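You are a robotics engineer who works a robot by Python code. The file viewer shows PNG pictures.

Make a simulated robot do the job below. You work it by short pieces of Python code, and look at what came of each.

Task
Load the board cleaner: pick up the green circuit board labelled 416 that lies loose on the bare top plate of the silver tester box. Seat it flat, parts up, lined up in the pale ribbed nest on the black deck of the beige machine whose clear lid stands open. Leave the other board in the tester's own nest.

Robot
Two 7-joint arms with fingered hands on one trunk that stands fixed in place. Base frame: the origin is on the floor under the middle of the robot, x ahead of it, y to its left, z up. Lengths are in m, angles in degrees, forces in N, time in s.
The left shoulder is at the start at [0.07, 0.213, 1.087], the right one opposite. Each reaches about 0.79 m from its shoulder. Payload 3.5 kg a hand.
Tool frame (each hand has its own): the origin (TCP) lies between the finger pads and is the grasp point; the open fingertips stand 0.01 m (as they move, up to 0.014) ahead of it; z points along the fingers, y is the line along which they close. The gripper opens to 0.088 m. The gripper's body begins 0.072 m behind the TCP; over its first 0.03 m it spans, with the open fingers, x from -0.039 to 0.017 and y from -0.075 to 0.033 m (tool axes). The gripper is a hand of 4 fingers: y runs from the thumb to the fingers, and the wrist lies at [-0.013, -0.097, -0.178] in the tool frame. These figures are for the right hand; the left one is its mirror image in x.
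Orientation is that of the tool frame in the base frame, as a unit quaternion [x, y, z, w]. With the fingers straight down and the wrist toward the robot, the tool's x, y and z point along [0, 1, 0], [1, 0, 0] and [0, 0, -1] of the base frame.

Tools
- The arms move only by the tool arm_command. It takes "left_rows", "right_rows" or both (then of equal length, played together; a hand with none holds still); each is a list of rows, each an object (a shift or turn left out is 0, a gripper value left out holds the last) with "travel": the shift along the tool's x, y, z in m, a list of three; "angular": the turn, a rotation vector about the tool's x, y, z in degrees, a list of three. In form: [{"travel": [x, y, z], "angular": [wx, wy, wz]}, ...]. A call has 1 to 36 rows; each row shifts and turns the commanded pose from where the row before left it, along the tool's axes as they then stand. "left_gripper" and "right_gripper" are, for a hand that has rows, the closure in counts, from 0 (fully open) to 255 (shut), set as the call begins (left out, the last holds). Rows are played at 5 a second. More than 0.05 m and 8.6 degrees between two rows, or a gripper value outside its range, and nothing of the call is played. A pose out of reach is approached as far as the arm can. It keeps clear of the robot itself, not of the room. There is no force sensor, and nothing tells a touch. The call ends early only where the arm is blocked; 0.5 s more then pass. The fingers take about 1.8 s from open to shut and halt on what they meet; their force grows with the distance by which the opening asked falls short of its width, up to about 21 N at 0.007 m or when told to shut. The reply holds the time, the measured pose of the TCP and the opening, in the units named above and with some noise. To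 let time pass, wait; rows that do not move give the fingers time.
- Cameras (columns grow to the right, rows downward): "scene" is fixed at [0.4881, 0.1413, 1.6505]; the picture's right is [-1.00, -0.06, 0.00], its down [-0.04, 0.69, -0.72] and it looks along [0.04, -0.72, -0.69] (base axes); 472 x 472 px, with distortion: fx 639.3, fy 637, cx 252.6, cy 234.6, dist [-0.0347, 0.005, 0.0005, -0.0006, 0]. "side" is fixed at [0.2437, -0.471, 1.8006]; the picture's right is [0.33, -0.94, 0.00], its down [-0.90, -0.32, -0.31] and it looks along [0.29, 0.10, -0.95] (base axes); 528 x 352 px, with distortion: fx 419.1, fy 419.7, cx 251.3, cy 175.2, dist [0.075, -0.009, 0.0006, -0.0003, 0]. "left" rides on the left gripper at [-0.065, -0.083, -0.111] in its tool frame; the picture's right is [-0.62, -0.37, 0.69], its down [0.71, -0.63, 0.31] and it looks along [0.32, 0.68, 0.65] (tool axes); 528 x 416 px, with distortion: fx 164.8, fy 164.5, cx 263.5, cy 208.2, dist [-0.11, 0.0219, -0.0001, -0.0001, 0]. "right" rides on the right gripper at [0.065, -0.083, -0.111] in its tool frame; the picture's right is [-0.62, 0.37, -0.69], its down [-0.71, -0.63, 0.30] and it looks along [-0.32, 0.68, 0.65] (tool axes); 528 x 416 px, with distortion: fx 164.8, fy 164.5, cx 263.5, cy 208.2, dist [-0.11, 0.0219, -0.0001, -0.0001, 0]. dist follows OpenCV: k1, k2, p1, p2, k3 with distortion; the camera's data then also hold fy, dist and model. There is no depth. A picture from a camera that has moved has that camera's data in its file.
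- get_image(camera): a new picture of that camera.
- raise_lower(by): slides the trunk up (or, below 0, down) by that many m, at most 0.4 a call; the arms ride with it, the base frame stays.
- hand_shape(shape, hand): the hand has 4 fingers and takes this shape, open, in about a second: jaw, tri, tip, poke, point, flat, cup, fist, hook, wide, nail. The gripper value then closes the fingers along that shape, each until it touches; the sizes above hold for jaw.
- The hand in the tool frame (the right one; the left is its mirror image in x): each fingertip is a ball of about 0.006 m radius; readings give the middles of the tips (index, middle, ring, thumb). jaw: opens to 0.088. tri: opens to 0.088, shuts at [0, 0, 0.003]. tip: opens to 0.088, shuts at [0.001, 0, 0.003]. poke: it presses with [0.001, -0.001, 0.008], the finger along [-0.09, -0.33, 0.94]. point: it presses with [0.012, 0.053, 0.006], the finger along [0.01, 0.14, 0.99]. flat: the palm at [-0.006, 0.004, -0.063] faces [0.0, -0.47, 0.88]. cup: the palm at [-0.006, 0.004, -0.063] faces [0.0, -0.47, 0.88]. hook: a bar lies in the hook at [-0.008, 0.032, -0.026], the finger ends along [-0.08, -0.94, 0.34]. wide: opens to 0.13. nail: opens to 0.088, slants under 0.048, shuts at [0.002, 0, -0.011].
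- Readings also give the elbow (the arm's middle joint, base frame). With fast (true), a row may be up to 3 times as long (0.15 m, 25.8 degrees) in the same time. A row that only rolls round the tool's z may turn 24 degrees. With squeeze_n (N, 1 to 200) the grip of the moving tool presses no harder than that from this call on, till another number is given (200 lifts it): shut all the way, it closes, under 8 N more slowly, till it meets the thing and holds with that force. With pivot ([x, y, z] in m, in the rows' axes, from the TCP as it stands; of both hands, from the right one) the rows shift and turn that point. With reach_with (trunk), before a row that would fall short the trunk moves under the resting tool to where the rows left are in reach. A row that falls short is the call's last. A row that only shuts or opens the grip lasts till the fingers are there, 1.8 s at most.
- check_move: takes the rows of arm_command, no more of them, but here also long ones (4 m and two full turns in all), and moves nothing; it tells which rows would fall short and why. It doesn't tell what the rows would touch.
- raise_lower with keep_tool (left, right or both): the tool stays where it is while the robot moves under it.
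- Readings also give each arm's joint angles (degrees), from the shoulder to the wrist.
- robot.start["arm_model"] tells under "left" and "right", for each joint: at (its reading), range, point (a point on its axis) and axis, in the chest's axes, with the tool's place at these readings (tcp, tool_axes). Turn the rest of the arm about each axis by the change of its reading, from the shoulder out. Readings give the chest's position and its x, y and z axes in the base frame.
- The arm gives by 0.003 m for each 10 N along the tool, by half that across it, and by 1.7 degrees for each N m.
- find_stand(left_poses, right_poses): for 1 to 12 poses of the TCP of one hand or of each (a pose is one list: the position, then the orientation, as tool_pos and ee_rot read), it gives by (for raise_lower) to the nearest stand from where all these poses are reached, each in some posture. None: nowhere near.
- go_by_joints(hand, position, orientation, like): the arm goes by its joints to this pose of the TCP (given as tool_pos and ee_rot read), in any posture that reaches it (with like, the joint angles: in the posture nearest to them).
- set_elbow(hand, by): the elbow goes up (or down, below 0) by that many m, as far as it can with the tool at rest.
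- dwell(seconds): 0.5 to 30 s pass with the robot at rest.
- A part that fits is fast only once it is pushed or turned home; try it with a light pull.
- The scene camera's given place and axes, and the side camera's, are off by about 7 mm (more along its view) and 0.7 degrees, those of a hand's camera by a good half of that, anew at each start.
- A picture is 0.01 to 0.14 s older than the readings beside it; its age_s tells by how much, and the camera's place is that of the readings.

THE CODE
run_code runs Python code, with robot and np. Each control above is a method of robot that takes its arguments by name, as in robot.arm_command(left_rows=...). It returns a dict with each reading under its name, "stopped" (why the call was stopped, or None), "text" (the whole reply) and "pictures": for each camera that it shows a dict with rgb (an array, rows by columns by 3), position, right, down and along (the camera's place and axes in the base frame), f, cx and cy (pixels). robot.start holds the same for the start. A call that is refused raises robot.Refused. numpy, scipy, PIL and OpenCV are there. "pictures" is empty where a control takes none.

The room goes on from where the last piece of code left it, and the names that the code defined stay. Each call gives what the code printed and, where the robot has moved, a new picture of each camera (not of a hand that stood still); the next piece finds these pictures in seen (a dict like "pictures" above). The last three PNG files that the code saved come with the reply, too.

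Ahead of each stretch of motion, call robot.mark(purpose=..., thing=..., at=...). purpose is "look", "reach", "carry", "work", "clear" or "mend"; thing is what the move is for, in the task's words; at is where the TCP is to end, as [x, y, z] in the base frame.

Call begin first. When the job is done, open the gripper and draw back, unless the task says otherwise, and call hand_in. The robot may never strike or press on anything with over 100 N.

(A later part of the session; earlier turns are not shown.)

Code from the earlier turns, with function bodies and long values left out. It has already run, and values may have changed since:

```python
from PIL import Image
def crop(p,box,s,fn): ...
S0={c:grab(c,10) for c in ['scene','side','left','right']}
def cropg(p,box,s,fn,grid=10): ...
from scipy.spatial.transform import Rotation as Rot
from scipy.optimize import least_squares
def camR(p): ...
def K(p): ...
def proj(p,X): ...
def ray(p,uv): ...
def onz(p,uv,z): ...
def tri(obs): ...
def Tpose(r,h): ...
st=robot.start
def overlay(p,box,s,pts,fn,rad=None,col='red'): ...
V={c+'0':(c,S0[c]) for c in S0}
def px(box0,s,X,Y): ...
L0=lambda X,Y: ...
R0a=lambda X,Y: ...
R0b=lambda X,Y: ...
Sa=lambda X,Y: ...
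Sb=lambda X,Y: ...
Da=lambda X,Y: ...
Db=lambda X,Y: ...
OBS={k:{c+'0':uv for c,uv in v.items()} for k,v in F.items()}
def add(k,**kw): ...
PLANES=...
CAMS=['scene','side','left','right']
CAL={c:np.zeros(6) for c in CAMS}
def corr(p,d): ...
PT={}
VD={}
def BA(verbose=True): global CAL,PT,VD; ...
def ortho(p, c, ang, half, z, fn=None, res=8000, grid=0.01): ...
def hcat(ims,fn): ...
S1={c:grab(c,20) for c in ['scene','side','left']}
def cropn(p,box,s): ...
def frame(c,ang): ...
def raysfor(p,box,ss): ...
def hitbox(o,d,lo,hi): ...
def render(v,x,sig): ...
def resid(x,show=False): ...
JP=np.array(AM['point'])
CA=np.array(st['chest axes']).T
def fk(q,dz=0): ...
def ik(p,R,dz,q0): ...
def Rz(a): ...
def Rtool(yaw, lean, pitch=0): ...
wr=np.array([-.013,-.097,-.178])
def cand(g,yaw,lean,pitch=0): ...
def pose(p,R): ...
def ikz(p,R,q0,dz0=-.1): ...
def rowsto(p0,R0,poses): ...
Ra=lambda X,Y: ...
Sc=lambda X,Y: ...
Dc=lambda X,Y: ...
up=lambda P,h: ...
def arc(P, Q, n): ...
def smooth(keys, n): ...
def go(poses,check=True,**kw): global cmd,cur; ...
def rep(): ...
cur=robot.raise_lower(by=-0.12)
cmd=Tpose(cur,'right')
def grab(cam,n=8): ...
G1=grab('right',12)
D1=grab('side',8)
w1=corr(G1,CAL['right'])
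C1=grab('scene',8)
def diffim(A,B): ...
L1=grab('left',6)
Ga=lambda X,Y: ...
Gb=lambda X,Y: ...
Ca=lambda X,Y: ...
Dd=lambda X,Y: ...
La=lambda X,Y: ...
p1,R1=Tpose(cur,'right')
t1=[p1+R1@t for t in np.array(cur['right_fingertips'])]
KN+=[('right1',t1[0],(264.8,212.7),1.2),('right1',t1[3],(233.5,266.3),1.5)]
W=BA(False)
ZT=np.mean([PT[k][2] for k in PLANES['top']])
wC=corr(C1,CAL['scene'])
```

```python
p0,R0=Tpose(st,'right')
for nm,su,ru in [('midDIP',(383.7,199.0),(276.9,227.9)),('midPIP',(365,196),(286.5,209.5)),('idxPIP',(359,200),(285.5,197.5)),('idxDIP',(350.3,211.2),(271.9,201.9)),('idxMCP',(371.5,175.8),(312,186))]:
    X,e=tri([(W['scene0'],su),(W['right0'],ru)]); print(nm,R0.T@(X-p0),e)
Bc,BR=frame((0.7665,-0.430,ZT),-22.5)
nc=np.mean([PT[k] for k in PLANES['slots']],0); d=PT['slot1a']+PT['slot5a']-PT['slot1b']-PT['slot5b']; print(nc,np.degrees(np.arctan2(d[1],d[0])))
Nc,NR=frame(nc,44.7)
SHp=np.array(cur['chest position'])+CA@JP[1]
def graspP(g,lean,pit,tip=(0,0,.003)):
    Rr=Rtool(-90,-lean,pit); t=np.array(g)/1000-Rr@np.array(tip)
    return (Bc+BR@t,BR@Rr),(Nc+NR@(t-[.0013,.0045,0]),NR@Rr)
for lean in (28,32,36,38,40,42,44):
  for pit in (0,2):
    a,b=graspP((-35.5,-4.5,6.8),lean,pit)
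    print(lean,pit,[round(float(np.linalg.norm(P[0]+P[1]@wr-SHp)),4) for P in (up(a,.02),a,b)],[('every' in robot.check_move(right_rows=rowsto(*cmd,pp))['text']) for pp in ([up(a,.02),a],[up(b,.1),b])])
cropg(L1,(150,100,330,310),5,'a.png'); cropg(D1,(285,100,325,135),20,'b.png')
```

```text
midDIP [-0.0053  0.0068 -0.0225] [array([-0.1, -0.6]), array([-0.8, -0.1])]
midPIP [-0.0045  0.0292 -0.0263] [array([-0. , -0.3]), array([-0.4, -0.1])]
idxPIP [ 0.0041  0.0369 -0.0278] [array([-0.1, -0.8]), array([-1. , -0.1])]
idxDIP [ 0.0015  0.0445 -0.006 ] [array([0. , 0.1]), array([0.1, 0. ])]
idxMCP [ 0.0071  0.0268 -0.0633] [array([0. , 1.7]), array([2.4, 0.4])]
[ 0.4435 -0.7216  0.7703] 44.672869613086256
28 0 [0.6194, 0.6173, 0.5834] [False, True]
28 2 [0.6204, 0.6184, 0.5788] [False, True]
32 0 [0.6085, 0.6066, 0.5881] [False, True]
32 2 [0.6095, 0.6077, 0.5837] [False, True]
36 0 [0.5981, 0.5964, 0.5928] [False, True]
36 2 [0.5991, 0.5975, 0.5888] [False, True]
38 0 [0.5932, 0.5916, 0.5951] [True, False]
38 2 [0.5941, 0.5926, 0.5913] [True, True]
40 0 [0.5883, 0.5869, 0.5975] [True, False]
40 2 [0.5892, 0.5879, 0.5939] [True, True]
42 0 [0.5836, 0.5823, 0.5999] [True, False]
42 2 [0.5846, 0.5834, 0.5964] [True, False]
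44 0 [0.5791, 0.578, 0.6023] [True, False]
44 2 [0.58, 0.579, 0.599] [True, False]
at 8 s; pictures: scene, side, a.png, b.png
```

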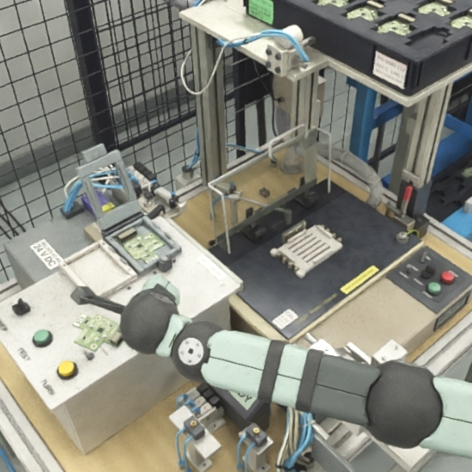

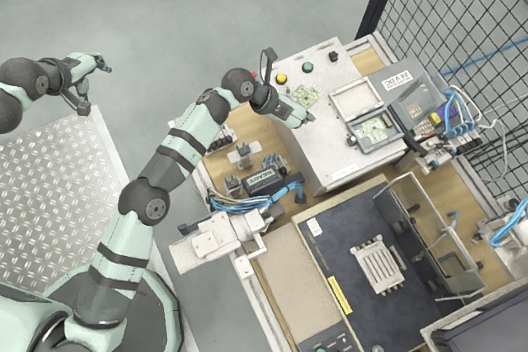

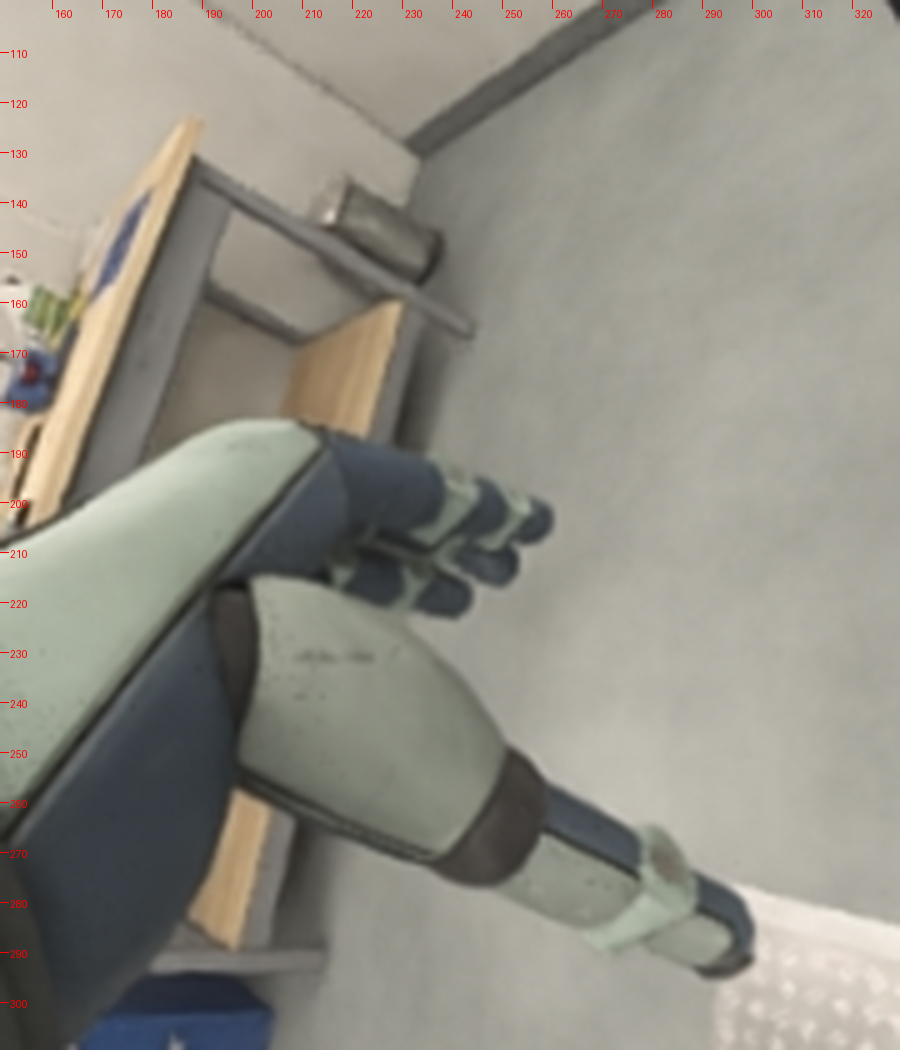

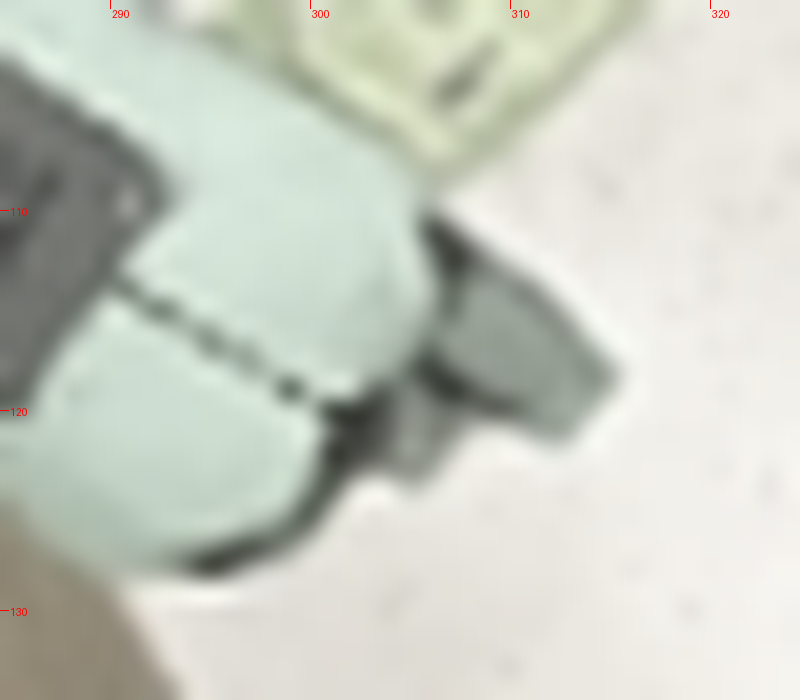

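```python
a,b=graspP((-35.0,-4.5,7.3),41,1)
cmd=Tpose(cur,'right')
robot.mark(purpose='reach',thing='green circuit board 416',at=a[0].round(3).tolist())
go(smooth([cmd,up(a,.02),up(a,.003)],10))
def tipsW(r=None):
    r=r or cur; p,R=Tpose(r,'right'); return np.array([p+R@t for t in np.array(r['right_fingertips'])])
print((tipsW()-Bc)@BR*1000)
G2=grab('right',10); w2=corr(G2,CAL['right']); t2=tipsW()
def bpts(l,c=None,R=None): return [(Bc if c is None else c)+(BR if R is None else R)@np.array(x)/1000 for x in l]
overlay(w2,(150,180,300,300),8,[PT[k] for k in ['n_chip','n_ic1','n_ic2','n_ic3','n_h1','n_h2','dot','dot2']]+[t2[0],t2[3]],'a.png')
L2=grab('left',6); overlay(corr(L2,CAL['left']),(400,0,490,50),12,[t2[0],t2[3]],'b.png',.006)
```

```text
t 10.1 stopped None tcp [ 0.7302 -0.4194  0.8755] err mm [-0.4  0.6  0.9] deg [ 0.06  0.18 -0.29] w 0.0515
 tips [[0.0007, 0.0309, 0.0029], [-0.0074, -0.0033, -0.0389], [-0.0216, -0.0066, -0.047], [-0.0006, -0.0316, 0.0032]] q [102.3, -4.3, -40.7, 28.0, 18.7, -57.2, 110.3] elbow [0.3616, -0.212, 1.0071] chest [0.0036, -0.0008, 0.9706]
[[-35.3209 -35.0359  12.2732]
 [-68.599   -0.2081  38.0042]
 [-84.6242   3.1145  34.7961]
 [-35.8002  27.4382  10.0854]]
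at 10 s; pictures: scene, right, side, a.png, b.png
```

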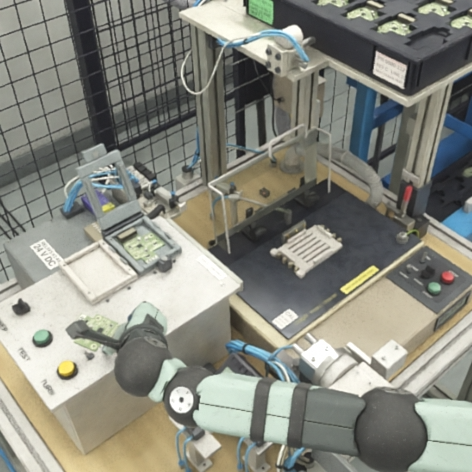

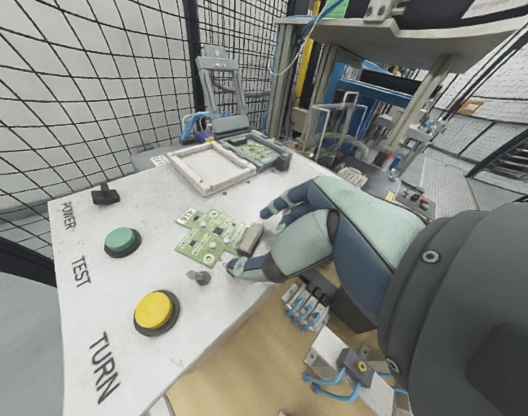

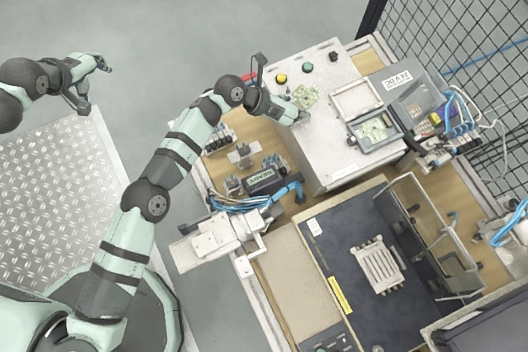

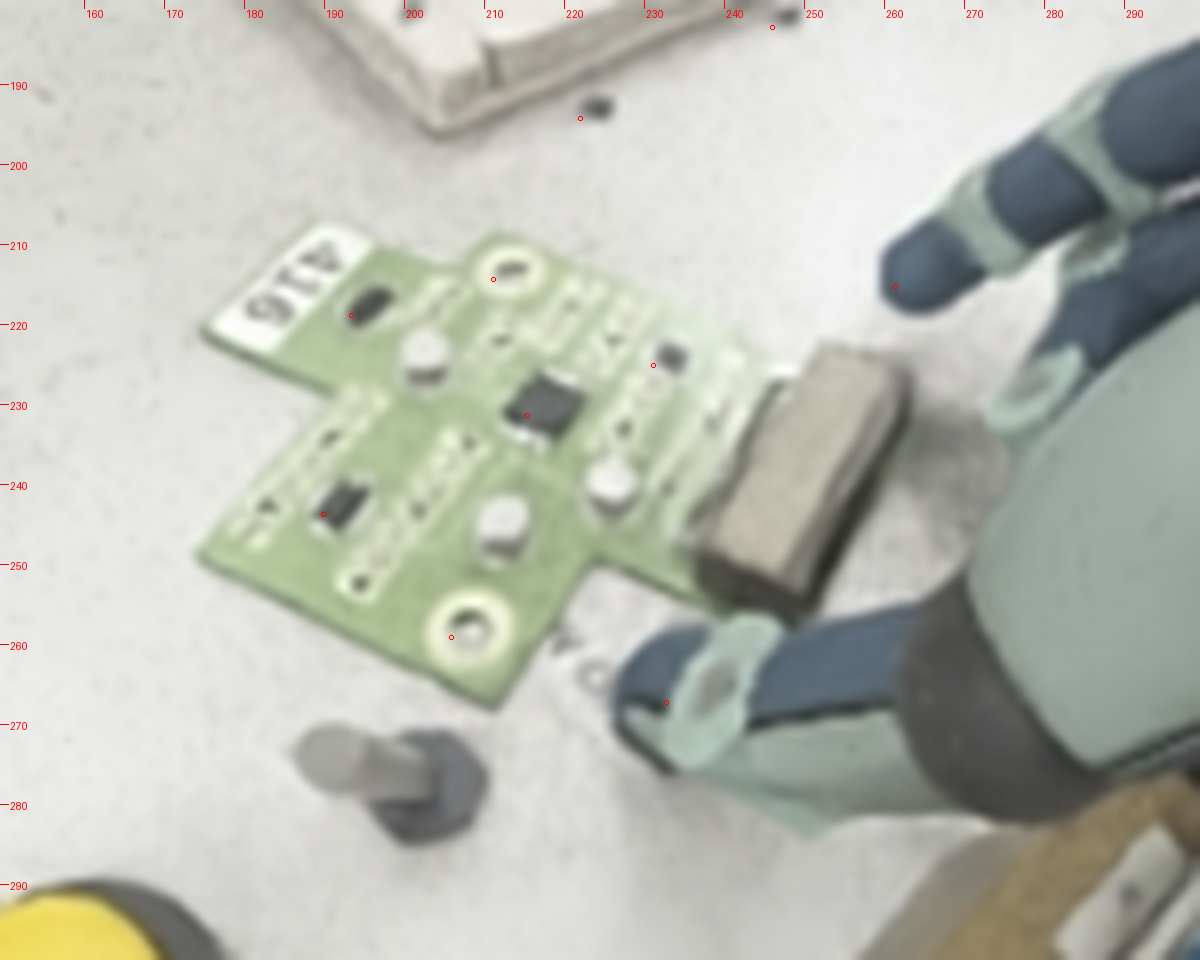

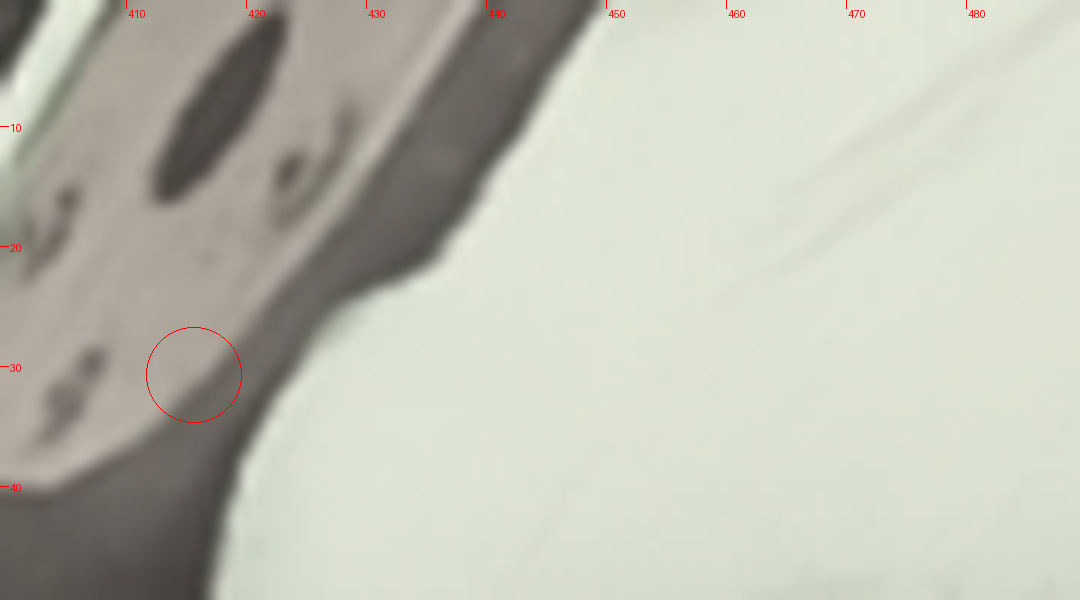

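```python
def relcam(p,pose_): 
    return (pose_[1].T@(p['position']-pose_[0]))*1000, camR(p)@pose_[1]
for p,T in [(robot.start['pictures']['right'],(p0,R0)),(S0['right'],(p0,R0)),(G1,(p1,R1)),(G2,Tpose(cur,'right')),(seen['right'],Tpose(cur,'right'))]:
    t,M=relcam(p,T); print(t,np.degrees(Rot.from_matrix(M@relcam(S0['right'],(p0,R0))[1].T).as_rotvec()),p['position'])
rr=robot.get_image(camera='right'); print(rr['text'],rr.keys(),rr['pictures']['right']['position'])
Gc=lambda X,Y:px((150,180),8,X,Y)
V['right2']=('right',G2)
for k,xy in dict(n_chip=(544,406),n_ic1=(342,504),n_ic2=(369,305),n_ic3=(671,357),n_h1=(470,628),n_h2=(512,272),dot=(597,108),dot2=(784,15),n_c1=(194,557),n_c2=(496,713),n_c3=(198,333),n_c4=(498,229)).items(): add(k,right2=Gc(*xy))
cropg(G2,(30,70,440,400),3,'a.png')
```

```text
[  63.6578  -83.4578 -111.4921] [0. 0. 0.] [ 0.2863 -0.3608  1.2406]
[  63.6578  -83.4578 -111.4921] [0. 0. 0.] [ 0.2863 -0.3608  1.2406]
[  65.0672  -84.4955 -110.8493] [ 0.1005 -0.0411 -0.1166] [ 0.7328 -0.3534  1.0383]
[  64.8989  -82.0617 -112.9171] [-0.0318  0.0673  0.0168] [ 0.7401 -0.3321  1.0019]
[  64.8989  -82.0617 -112.9171] [-0.0318  0.0673  0.0168] [ 0.7401 -0.3321  1.0019]
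taken dict_keys(['stopped', 'text', 'taken', 'pictures']) [ 0.7401 -0.3321  1.0019]
at 10 s; pictures: a.png
```

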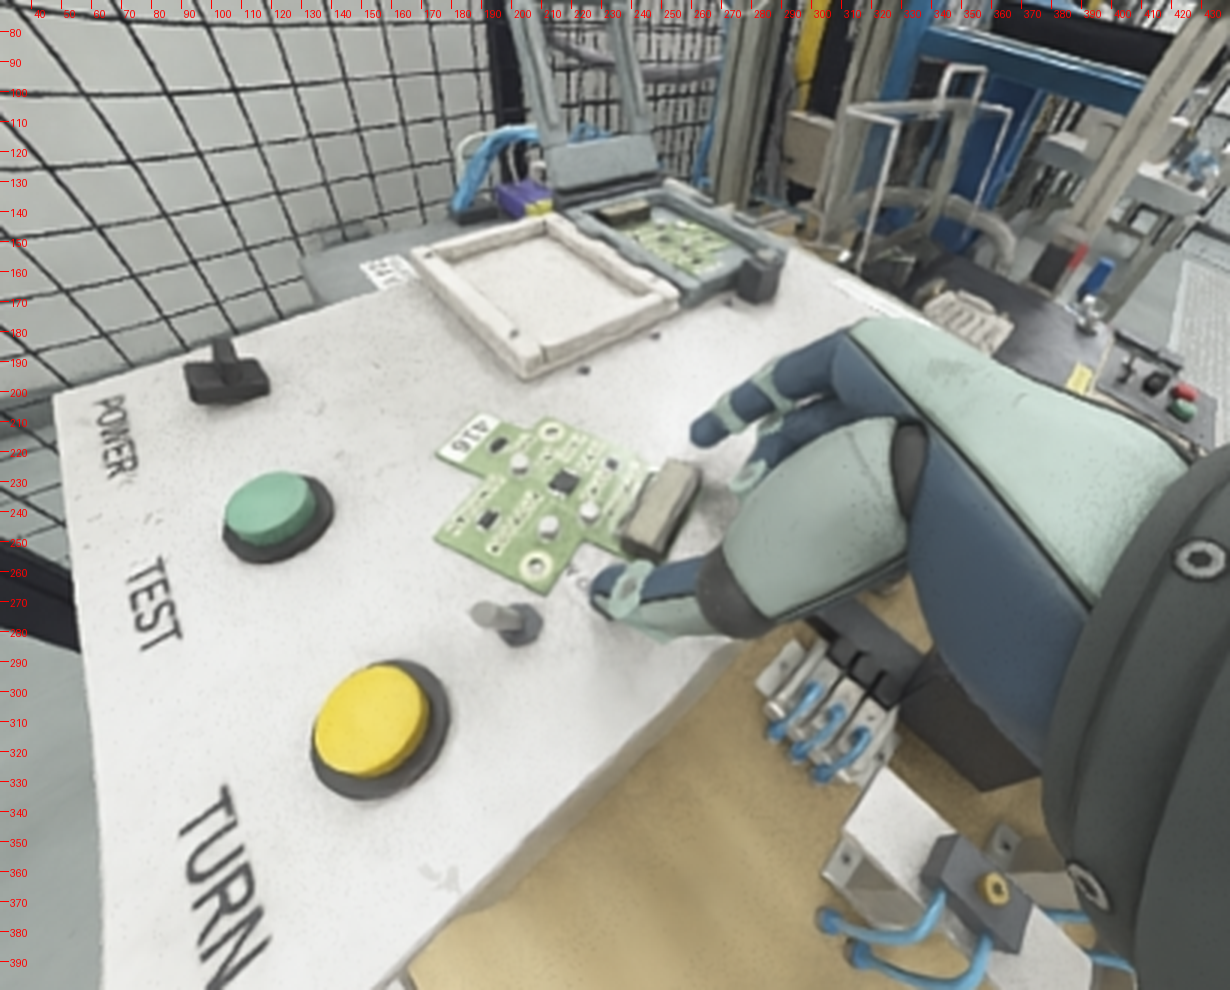

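```python
MOUNT=np.array([.0648,-.0832,-.1114])
def fuse(p,T):
    q=dict(p); q['position']=(p['position']+T[0]+T[1]@MOUNT)/2; q['tcp']=q['position']-T[1]@MOUNT; q['R']=T[1]; return q
V['right0']=('right',fuse(S0['right'],(p0,R0))); V['right1']=('right',fuse(G1,(p1,R1))); V['right2']=('right',fuse(G2,Tpose(cur,'right')))
Ge=lambda X,Y:px((30,70),3,X,Y)
add('boxc2',right2=Ge(52,396)); add('hole1',right2=Ge(514,333)); add('hole2',right2=Ge(428,255)); add('brass1',right2=Ge(994,888)); add('hole3',right2=Ge(1006,845))
tt=np.array([[0.0004,0.0312,0.003],[-0.0002,-0.0314,0.003]])
KN=KN[:5]
for v in ['right1','right2']:
    q=V[v][1]; KN+=[(v,q['tcp']+q['R']@tt[0],(264.8,212.7),1.5),(v,q['tcp']+q['R']@tt[1],(233.5,266.3),2)]
W=BA(False)
for c in CAMS: print(c,CAL[c][:3]*1000,np.degrees(CAL[c][3:]))
for v in VD: print(v,VD[v][:3]*1000,np.degrees(VD[v][3:]))
for k in OBS:
    if 'right2' in OBS[k]: print(k,((PT[k]-Bc)@BR*1000).round(1),{v:tuple((proj(W[v],PT[k])[0]-uv).round(1).tolist()) for v,uv in OBS[k].items()})
for v,Xk,uv,sg in KN: print(v,(proj(W[v],Xk)[0]-uv).round(1))
q=V['right2'][1]; dv=camR(q).T@VD['right2'][:3]
print('tips',(np.array([q['tcp']+dv+q['R']@t for t in tt])-Bc)@BR*1000)
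zt=np.mean([PT[k][2] for k in PLANES['top']])
hcat([ortho(W[v],Bc[:2]+BR[:2,0]*-.03,-22.5,.035,zt+.0105,res=10000) for v in ('right1','right2')],'a.png')
```

```text
scene [-2.0512  6.646   0.2603] [-0.5635 -0.4064  0.0038]
side [ 1.6059  0.2424 -0.2098] [-0.1998 -0.1452  0.4079]
left [ 1.0763 -1.7274 -8.7082] [ 0.0694  0.0028 -0.1892]
right [2.3606 3.0738 1.324 ] [ 0.0098  0.1493 -0.248 ]
left0 [-0.1243 -0.2276 -0.1692] [ 0.0684  0.0023 -0.139 ]
right0 [-0.0364 -0.0294 -0.2092] [-0.0152  0.0938  0.0693]
right1 [ 0.7323  0.1384 -0.0355] [ 0.0328 -0.0813 -0.0577]
left1 [0.1549 0.1778 0.1059] [-0.0571 -0.002   0.0964]
right2 [-0.524  -0.0363  0.2665] [-0.0157  0.0107 -0.0407]
dot [ 24.6 -55.5   0.4] {'scene0': (0.2, -0.1), 'side0': (-0.0, 0.1), 'left0': (-0.0, -0.1), 'right1': (0.0, -0.0), 'right2': (-0.2, 0.2)}
boxc2 [189.4  53.2   0.1] {'side0': (-0.1, 0.3), 'left0': (0.3, 0.2), 'right1': (-0.3, 0.1), 'left1': (-0.0, 0.2), 'right2': (0.4, -0.8)}
dot2 [  9.5 -93.    0.4] {'scene0': (-0.2, -0.3), 'side0': (-0.0, 0.1), 'left0': (-0.0, 0.0), 'right1': (0.1, -0.2), 'right2': (0.1, 0.5)}
brass1 [-183.9   41.5  -65. ] {'scene0': (0.0, 0.0), 'side0': (0.1, -0.2), 'left0': (0.1, -0.1), 'right0': (0.2, 0.5), 'right1': (-0.2, -0.2), 'left1': (-0.1, 0.1), 'right2': (0.2, 0.2)}
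hole1 [ 50.4 -46.3  15.9] {'right1': (0.2, 0.1), 'scene0': (-0.1, -0.0), 'left0': (-0.1, -0.3), 'right2': (-0.1, 0.1)}
hole2 [123.3 -76.4  16.8] {'right1': (0.1, 0.1), 'scene0': (-0.3, 0.1), 'right2': (0.1, -0.1)}
hole3 [-209.3   14.6  -98.4] {'scene0': (3.6, 0.8), 'left0': (-2.9, 0.5), 'left1': (-0.2, -5.5), 'right2': (0.2, -3.5)}
n_chip [-0.7 -1.7  1.9] {'right1': (0.4, -0.0), 'scene0': (-0.0, -0.3), 'side0': (0.2, -0.1), 'left1': (-0.3, 0.1), 'right2': (-0.0, 0.1)}
n_ic1 [12.2 21.2  1.7] {'right1': (-0.1, -0.1), 'scene0': (0.1, 0.1), 'side0': (-0.1, 0.2), 'left1': (0.2, -0.2), 'right2': (-0.2, 0.2)}
n_ic2 [27.9 -4.5  2.6] {'right1': (0.1, 0.2), 'scene0': (-0.0, 0.0), 'side0': (0.2, 0.0), 'left1': (0.1, -0.2), 'right2': (-0.2, 0.1)}
n_ic3 [-11.1 -15.3   3.2] {'right1': (0.0, 0.0), 'scene0': (0.0, -0.1), 'right2': (-0.1, 0.0)}
n_h1 [-9.8 27.6  1.7] {'right1': (0.1, -0.1), 'scene0': (-0.1, 0.1), 'right2': (-0.0, 0.1)}
n_h2 [ 15.8 -19.2   1.7] {'right1': (0.0, 0.1), 'scene0': (0.3, -0.0), 'right2': (-0.2, -0.0)}
n_c1 [24.2 33.2 -1.4] {'right1': (-0.0, 0.1), 'scene0': (-0.0, -0.1), 'side0': (0.1, 0.0), 'right2': (0.0, 0.0)}
n_c2 [-16.7  33.6  -0.8] {'right1': (-0.1, 0.1), 'scene0': (0.0, 0.1), 'side0': (-0.4, -0.3), 'left1': (0.5, 0.2), 'right2': (-0.0, -0.2)}
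n_c3 [46.7  7.4 -1.5] {'right1': (-0.2, -0.1), 'scene0': (0.3, -0.2), 'right2': (0.0, 0.2)}
n_c4 [ 22.4 -25.3   1.6] {'right1': (0.5, 0.2), 'side0': (-0.0, -0.2), 'right2': (-0.4, -0.1)}
side0 [-0.2  0.4]
side0 [-0.2  0.3]
side0 [ 0.  -0.5]
scene0 [1.4 0.3]
scene0 [ 0.7 -0.1]
right1 [-1.9  0.4]
right1 [ 0.7 -2.1]
right2 [-0.7  0.8]
right2 [ 2.2 -1.5]
tips [[-35.4015 -35.9135  12.3975]
 [-35.5465  26.6711  10.8924]]
at 10 s; pictures: a.png
```

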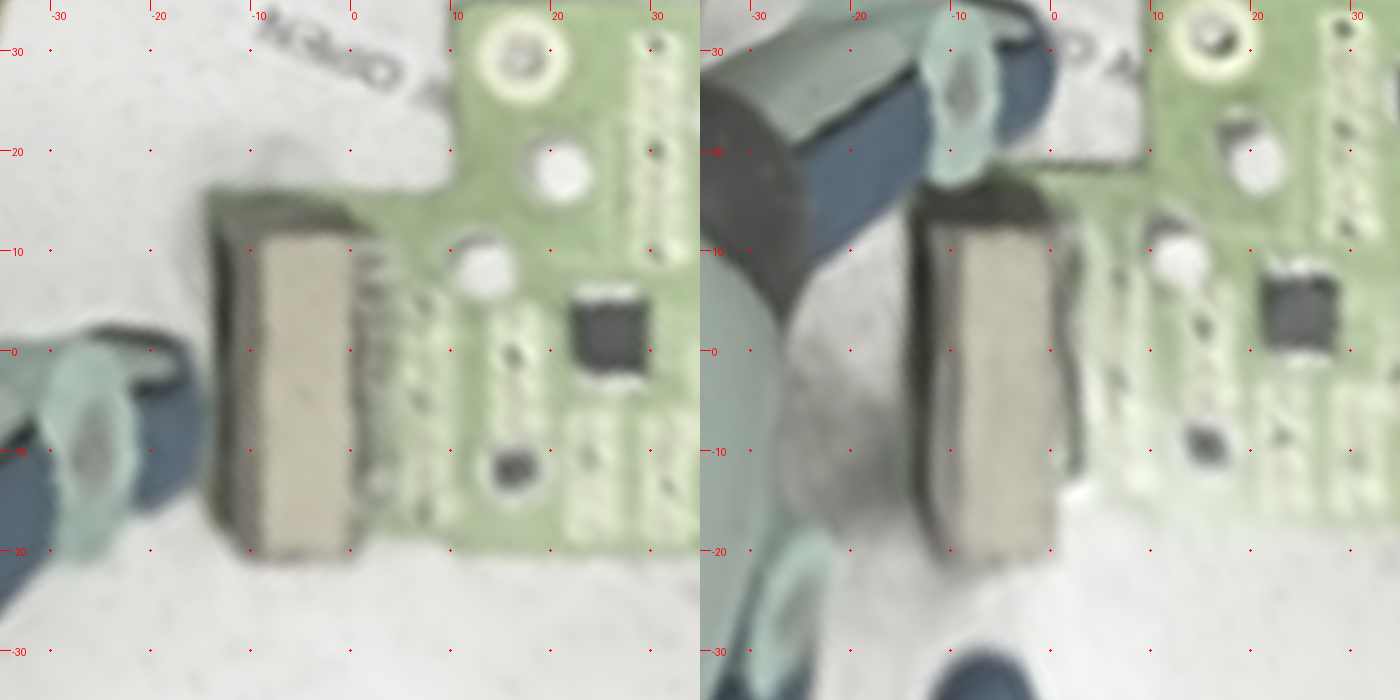

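```python
OBS['hole3'].pop('right2')
go([up(cmd,-.0025),up(cmd,-.0043)])
print((tipsW()-Bc)@BR*1000)
go([cmd],right_gripper=255,squeeze_n=15)
print((tipsW()-Bc)@BR*1000)
G3=grab('right',8); T3=Tpose(cur,'right'); w3=corr(fuse(G3,T3),CAL['right'])
overlay(w3,(150,180,300,300),8,[PT[k] for k in ['n_chip','n_ic1','n_ic2','n_ic3','n_h1','n_h2','dot','dot2']],'a.png')
```

```text
t 11.0 stopped None tcp [ 0.7298 -0.4199  0.8711] err mm [-0.8  0.1  0.8] deg [-0.01  0.24 -0.05] w 0.0515
 tips [[0.0007, 0.0309, 0.0029], [-0.0074, -0.0033, -0.0389], [-0.0216, -0.0066, -0.047], [-0.0006, -0.0316, 0.0032]] q [101.8, -4.3, -40.6, 27.9, 18.8, -56.9, 110.5] elbow [0.3654, -0.207, 1.0066] chest [0.0037, -0.0009, 0.9706]
[[-35.3746 -35.6432   7.9183]
 [-68.7816  -0.9118  33.6125]
 [-84.8216   2.3413  30.4067]
 [-36.1074  26.8251   5.6375]]
t 12.8 stopped None tcp [ 0.7298 -0.42    0.8711] err mm [-0.8 -0.   0.8] deg [ 0.02  0.23 -0.16] w 0.0283
 tips [[0.0004, 0.0193, 0.0028], [-0.0061, -0.0024, -0.0446], [-0.0215, -0.006, -0.0519], [0.0001, -0.0219, 0.0019]] q [101.8, -4.3, -40.6, 27.9, 18.8, -56.9, 110.5] elbow [0.3654, -0.207, 1.0066] chest [0.0037, -0.0009, 0.9706]
[[-35.6542 -24.1426   7.561 ]
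 [-71.4741  -1.7604  38.8   ]
 [-87.8938   1.7995  34.2034]
 [-36.3569  17.0613   7.2807]]
at 13 s; pictures: scene, right, side, a.png
```

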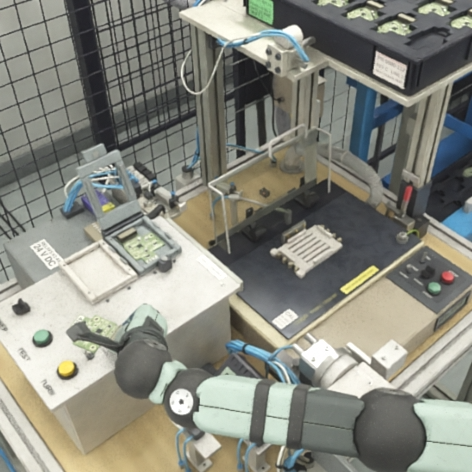

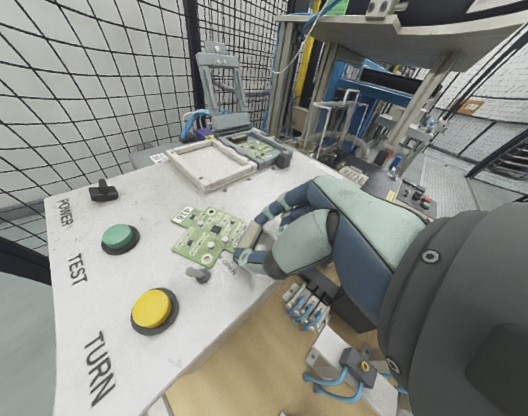

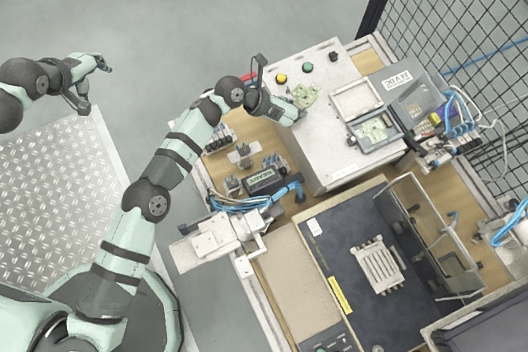

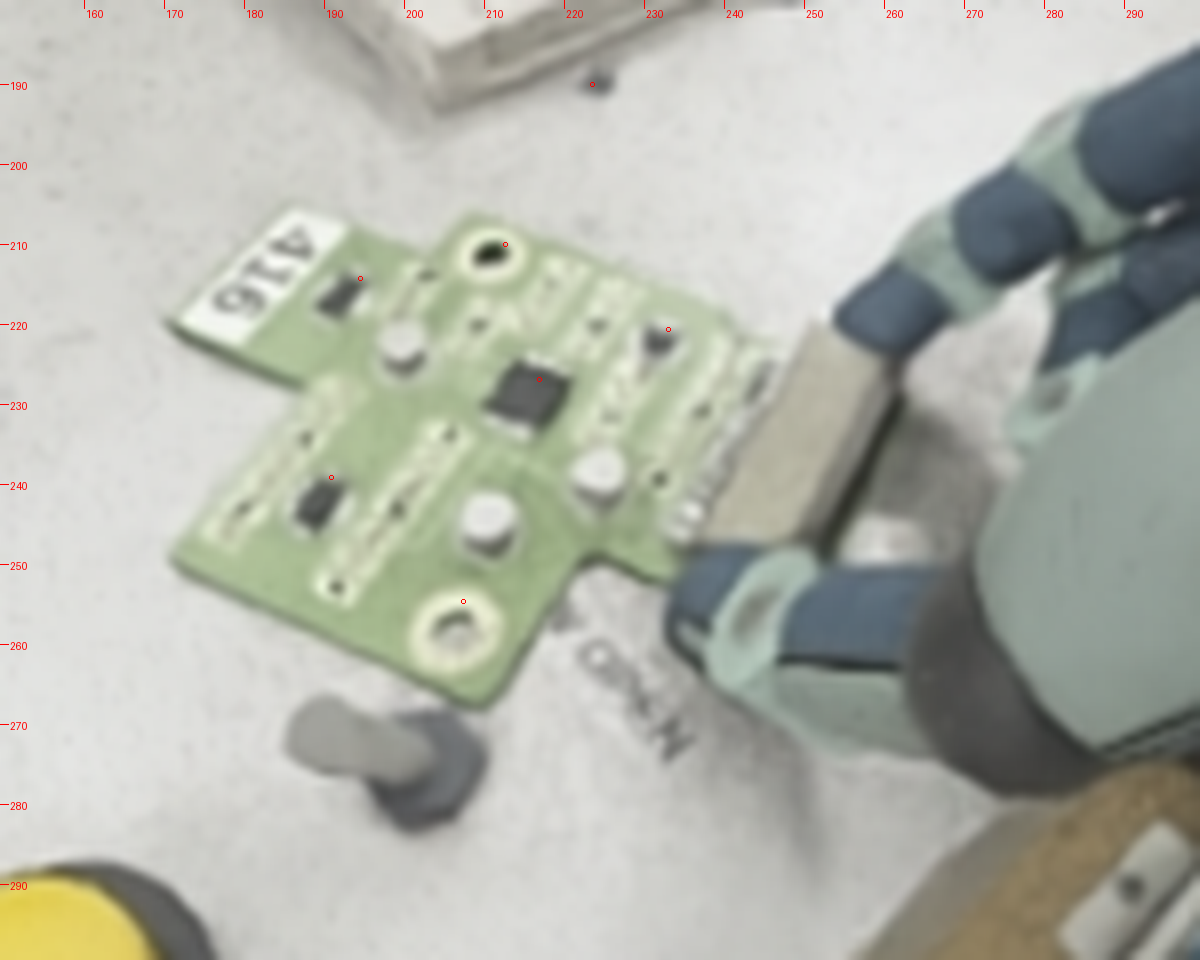

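```python
W=BA(False)
zt=np.mean([PT[k][2] for k in PLANES['top']])
# board model: origin in the middle of its outline, z=0 at its underside
Mc=Bc+BR@np.array([.0007,.0045,0]); Mc[2]=zt
BM={k:BR.T@(PT[k]-Mc) for k in ['n_chip','n_ic1','n_ic2','n_ic3','n_h1','n_h2']}
for k,uv,z in [('c1',(194,554),.0012),('c2',(496,710),.0012),('c3',(199,330),.0012),('c4',(498,229),.0016),('c5',(328,219),.0016),('cap1',(503,518),.0058),('cap2',(611,479),.0058),('cap3',(425,350),.0058),('d1',(360,583),.002),('d2',(418,510),.002),('d3',(468,443),.002),('d4',(624,429),.002),('d5',(500,340),.002),('d6',(668,488),.002),('d7',(613,339),.002)]:
    BM[k]=BR.T@(onz(W['right2'],Gc(*uv),zt+z)-Mc)
print({k:(v*1000).round(1).tolist() for k,v in BM.items()})
def pnp(obs,c0,R0_):
    # obs: list of (view, {name:uv})
    def f(x):
        R=Rot.from_rotvec(x[3:]).as_matrix()@R0_
        return np.concatenate([(proj(w,[c0+x[:3]+R@BM[k] for k in o])-np.array(list(o.values()))).ravel() for w,o in obs])
    s=least_squares(f,np.zeros(6),loss='soft_l1',f_scale=.5,x_scale=[.001]*3+[.01]*3)
    sd=np.sqrt(np.diag(np.linalg.inv(s.jac.T@s.jac)))*.3
    return c0+s.x[:3],Rot.from_rotvec(s.x[3:]).as_matrix()@R0_,np.sqrt(np.mean(s.fun**2)),np.r_[sd[:3]*1000,np.degrees(sd[3:])]
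o3={k:Gc(*xy) for k,xy in dict(n_chip=(527,395),n_ic1=(319,504),n_ic2=(339,296),n_ic3=(658,341),n_h1=(456,629),n_h2=(490,254),c1=(167,557),c2=(485,710),c3=(165,319),c4=(474,211),c5=(297,205),cap1=(488,516),cap2=(599,470),cap3=(402,344),d1=(336,586),d2=(398,510),d3=(450,434),d5=(478,326),d6=(659,479),d7=(597,326)).items()}
c3,R3,e,sd=pnp([(w3,o3)],Mc,BR); print(BR.T@(c3-Mc)*1000,np.degrees(Rot.from_matrix(BR.T@R3).as_rotvec()),e,sd)
D3=grab('side',8); wD=corr(D3,CAL['side']); overlay(wD,(280,72,335,127),14,[c3+R3@x for x in BM.values()],'a.png')
```

```text
{'n_chip': [-1.3, -6.4, 1.4], 'n_ic1': [11.7, 16.6, 1.2], 'n_ic2': [27.4, -9.3, 2.1], 'n_ic3': [-11.7, -19.9, 2.8], 'n_h1': [-10.4, 23.0, 1.3], 'n_h2': [15.2, -23.9, 1.3], 'c1': [22.1, 29.4, 1.2], 'c2': [-18.0, 29.8, 1.2], 'c3': [44.2, 3.7, 1.2], 'c4': [21.0, -29.7, 1.6], 'c5': [42.5, -20.0, 1.6], 'cap1': [-7.7, 11.7, 5.8], 'cap2': [-15.7, 1.6, 5.8], 'cap3': [14.3, -4.4, 5.8], 'd1': [3.1, 24.2, 2.0], 'd2': [3.1, 13.4, 2.0], 'd3': [3.5, 2.8, 2.0], 'd4': [-11.9, -7.7, 2.0], 'd5': [9.2, -12.6, 2.0], 'd6': [-20.9, -2.5, 2.0], 'd7': [-3.4, -19.6, 2.0]}
[-0.5033  3.2697  0.4502] [-1.2003 -0.8081  1.5884] 0.21361213687426137 [0.1674 0.3882 0.5495 0.4395 0.4501 0.1758]
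at 13 s; pictures: a.png
```

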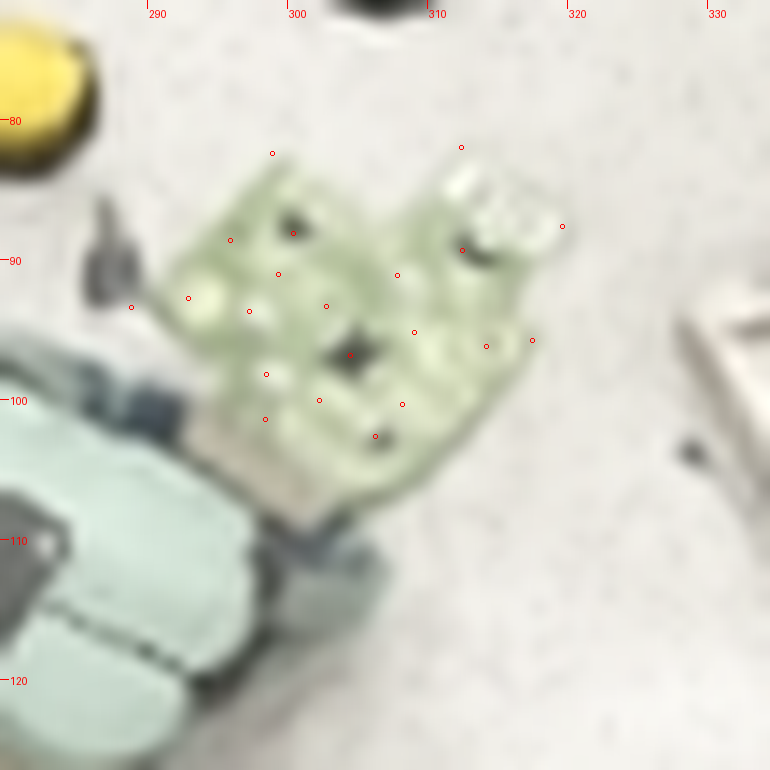

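```python
robot.mark(purpose='carry',thing='green circuit board 416',at=[0.424,-0.753,0.78])
k1=(cmd[0]+BR@np.array([-.001,-.002,.010]),cmd[1]); k2=(cmd[0]+BR@np.array([-.018,-.015,.04]),cmd[1])
go(smooth([cmd,k1,k2],7))
G4=grab('right',8); T4=Tpose(cur,'right'); w4=corr(fuse(G4,T4),CAL['right'])
q3=fuse(G3,T3); REL=(T3[1].T@(c3-q3['tcp']),T3[1].T@R3)
def held(G,T): q=fuse(G,T); return q['tcp']+T[1]@REL[0],T[1]@REL[1]
c4,R4=held(G4,T4)
overlay(w4,(150,180,300,300),8,[c4+R4@x for x in BM.values()],'a.png')
```

```text
t 15.2 stopped None tcp [ 0.7052 -0.425   0.9115] err mm [-3.1  1.9  1.2] deg [ 0.13  0.21 -0.12] w 0.0278
 tips [[-0.0009, 0.0189, 0.0026], [-0.0068, -0.0035, -0.0486], [-0.0209, -0.0036, -0.0545], [0.0001, -0.0219, 0.0019]] q [113.5, -8.2, -36.1, 45.6, 20.9, -49.5, 106.0] elbow [0.3491, -0.1874, 1.063] chest [0.0035, -0.0008, 0.9706]
at 15 s; pictures: scene, right, side, a.png
```

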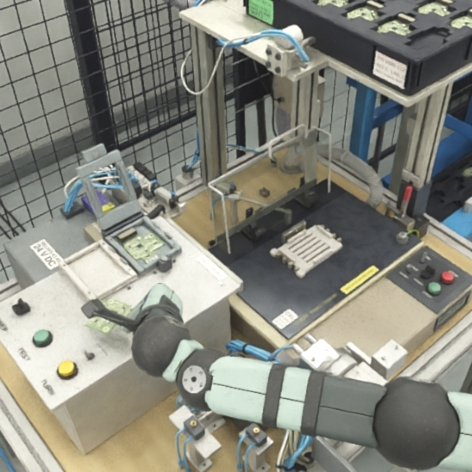

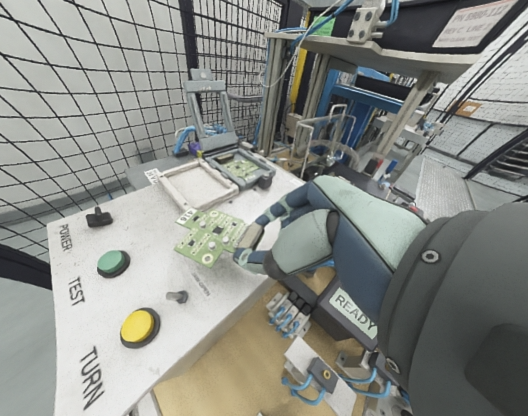

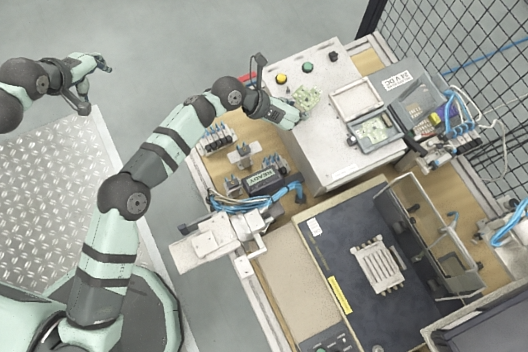

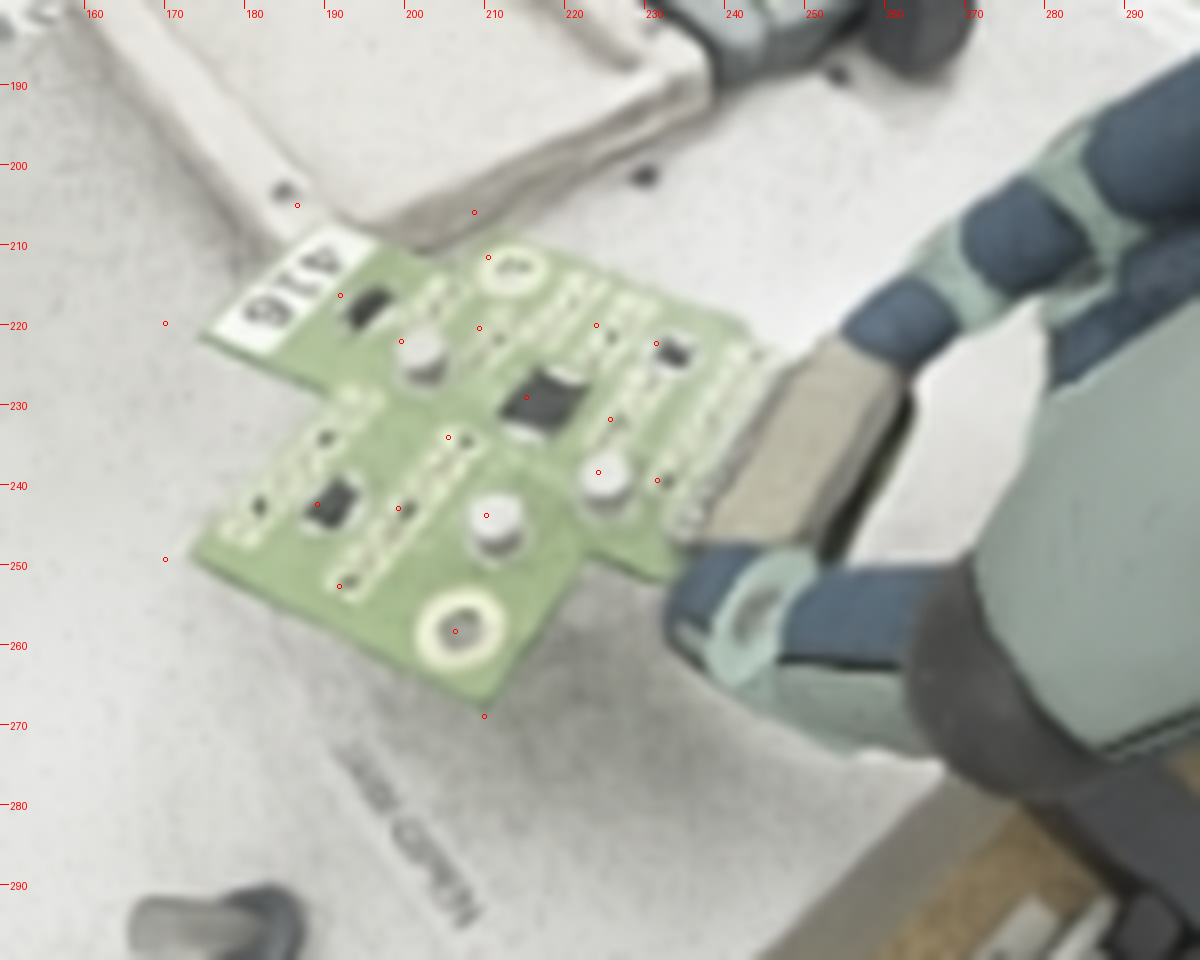

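```python
o4={k:Gc(*xy) for k,xy in dict(n_chip=(543,403),n_ic1=(333,503),n_ic2=(368,307),n_ic3=(673,354),n_h1=(460,629),n_h2=(512,267),c1=(188,555),c2=(486,708),c3=(197,333),c5=(331,222),cap1=(495,516),cap2=(604,474),cap3=(421,350),d1=(350,582),d2=(407,510),d3=(466,442),d5=(499,339),d6=(667,482),d7=(611,337)).items()}
c4m,R4m,e,sd=pnp([(w4,o4)],c4,R4); print(R4.T@(c4m-c4)*1000,np.degrees(Rot.from_matrix(R4.T@R4m).as_rotvec()),e,sd)
print('abs',Rot.from_matrix(R4m).as_euler('ZYX',degrees=True),c4m)
q4=fuse(G4,T4); REL=(T4[1].T@(c4m-q4['tcp']),T4[1].T@R4m); print(REL[0])
nc=np.mean([PT[k] for k in PLANES['slots']],0); d=PT['slot1a']+PT['slot5a']-PT['slot1b']-PT['slot5b']; print(nc,np.degrees(np.arctan2(d[1],d[0])))
Nc,NR=frame(nc,44.7)
def toolfor(c,R): Rt=R@REL[1].T; return c-Rt@REL[0],Rt
Ry=lambda a:Rot.from_euler('y',a,degrees=True).as_matrix()
for tilt in (0,4,8,12,16):
    P=toolfor(Nc+[0,0,.044*np.sin(np.radians(tilt))],NR@Ry(tilt)); w=P[0]+P[1]@wr; print(tilt,P[0],w,np.linalg.norm(w-SHp),np.linalg.norm((w-SHp)[:2]))
```

```text
[-0.8122 -1.5657 -2.5232] [ 1.035   3.5801 -2.4523] 0.1969677655365627 [0.1774 0.4178 0.6006 0.4632 0.4309 0.1907]
abs [-23.3559   2.7812  -0.1137] [ 0.744  -0.4301  0.9004]
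[ 0.0214 -0.0106  0.0326]
[ 0.4431 -0.721   0.7702] 44.6520967825733
0 [ 0.4239 -0.7554  0.7793] [ 0.2608 -0.78    0.8978] 0.6028541283937553 0.5989014146106555
4 [ 0.4244 -0.7549  0.785 ] [ 0.2675 -0.7735  0.9125] 0.5973142003538018 0.594847516516052
8 [ 0.4251 -0.7543  0.7906] [ 0.2746 -0.7664  0.9265] 0.5919539801508716 0.5905855038965768
12 [ 0.4258 -0.7535  0.7961] [ 0.2823 -0.7587  0.9398] 0.5867922650006309 0.586171266667626
16 [ 0.4267 -0.7526  0.8015] [ 0.2905 -0.7506  0.9522] 0.5818454968830258 0.581662887456306
at 15 s; pictures: none, as the robot has not moved
```

```python
pinch=np.array([0,-.0015,.0023])   # pinch point in the tool frame
PB=REL[1].T@(pinch-REL[0]); print('pinch in board',PB*1000)
def toolat(pp,yaw,tilt):
    Rt=Rz(yaw)@Ry(tilt)@REL[1].T; return np.array(pp)-Rt@pinch,Rt
pfin=Nc+NR@PB
hover=toolat(pfin+NR@np.array([0,.008,.045]),44.7,11)
cmd=Tpose(cur,'right')
keys=[cmd,toolat((.60,-.505,.925),0,2),toolat((.50,-.60,.908),22,3),toolat((.445,-.685,.862),37,7),hover]
path=smooth(keys,22)
corn=np.array([[.044,.004,0],[.044,-.02,0],[.022,.03,0],[-.018,.03,0],[.022,-.03,0],[-.044,-.027,0]])
for P in path[1::2]:
    c=P[0]+P[1]@REL[0]; X=c+corn@(P[1]@REL[1]).T; print(P[0].round(3),'wrist',(P[0]+P[1]@wr).round(3),'low',X[:,2].min().round(3),'x+y',(X[:,0]+X[:,1]).max().round(3))
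print(onz(W['side0'],(325,191),zt))
print(robot.check_move(right_rows=rowsto(*cmd,path+[toolat(pfin,44.7,12)]))['text'])
```

```text
pinch in board [-36.3071  -9.4387   7.35  ]
[ 0.687 -0.437  0.916] wrist [ 0.6   -0.303  1.041] low 0.903 x+y 0.338
[ 0.66  -0.457  0.922] wrist [ 0.559 -0.332  1.046] low 0.909 x+y 0.296
[ 0.626 -0.483  0.926] wrist [ 0.509 -0.373  1.049] low 0.913 x+y 0.241
[ 0.588 -0.515  0.927] wrist [ 0.456 -0.423  1.05 ] low 0.914 x+y 0.174
[ 0.547 -0.552  0.922] wrist [ 0.403 -0.48   1.046] low 0.909 x+y 0.102
[ 0.508 -0.591  0.913] wrist [ 0.356 -0.542  1.038] low 0.899 x+y 0.03
[ 0.477 -0.632  0.897] wrist [ 0.323 -0.602  1.026] low 0.882 x+y -0.039
[ 0.453 -0.671  0.874] wrist [ 0.3   -0.657  1.006] low 0.856 x+y -0.101
[ 0.436 -0.705  0.853] wrist [ 0.286 -0.702  0.989] low 0.833 x+y -0.154
[ 0.425 -0.732  0.836] wrist [ 0.277 -0.735  0.976] low 0.813 x+y -0.194
[ 0.419 -0.749  0.825] wrist [ 0.273 -0.756  0.966] low 0.8 x+y -0.22
[ 0.5494 -0.5437  0.8623]
every row is in reach
right fingertips at the last pose, as now bent (base frame): [[0.439, -0.768, 0.775], [0.4, -0.776, 0.816], [0.388, -0.786, 0.813], [0.409, -0.74, 0.776]]
at 15 s; pictures: scene, side
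```

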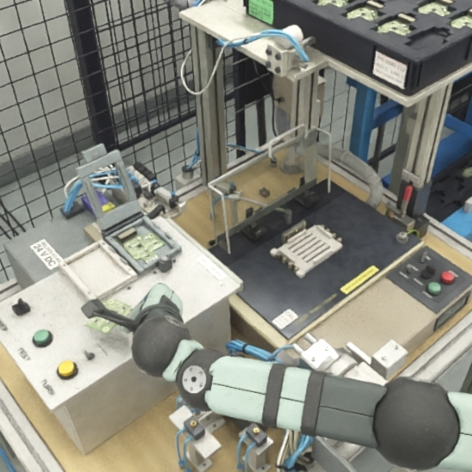

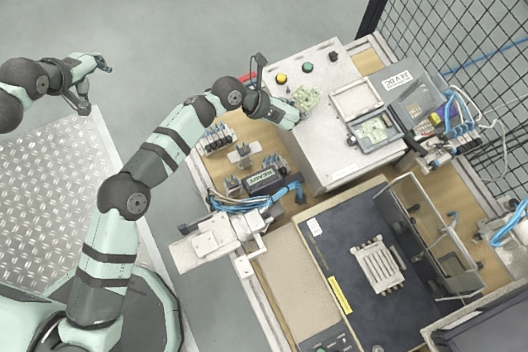

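```python
go(path)
G5=grab('right',8); T5=Tpose(cur,'right'); w5=corr(fuse(G5,T5),CAL['right']); c5,R5=held(G5,T5)
overlay(w5,(150,180,300,300),8,[c5+R5@x for x in BM.values()],'a.png')
C5=grab('scene',8); D5=grab('side',8)
overlay(corr(C5,CAL['scene']),(262,192,362,287),10,[c5+R5@x for x in BM.values()],'b.png')
overlay(corr(D5,CAL['side']),(335,220,425,310),11,[c5+R5@x for x in BM.values()],'c.png')
```

```text
t 20.5 stopped None tcp [ 0.4173 -0.7525  0.8223] err mm [-1.2 -3.  -2.2] deg [ 0.03 -0.28 -0.06] w 0.0272
 tips [[-0.0009, 0.0189, 0.0026], [-0.0068, -0.0035, -0.0486], [-0.0209, -0.0036, -0.0545], [0.0001, -0.0219, 0.0019]] q [128.0, 75.5, -10.0, 24.9, -29.5, -51.3, 3.6] elbow [0.1419, -0.4982, 0.9875] chest [0.002, -0.0028, 0.9701]
at 20 s; pictures: scene, right, side, a.png, b.png, c.png
```

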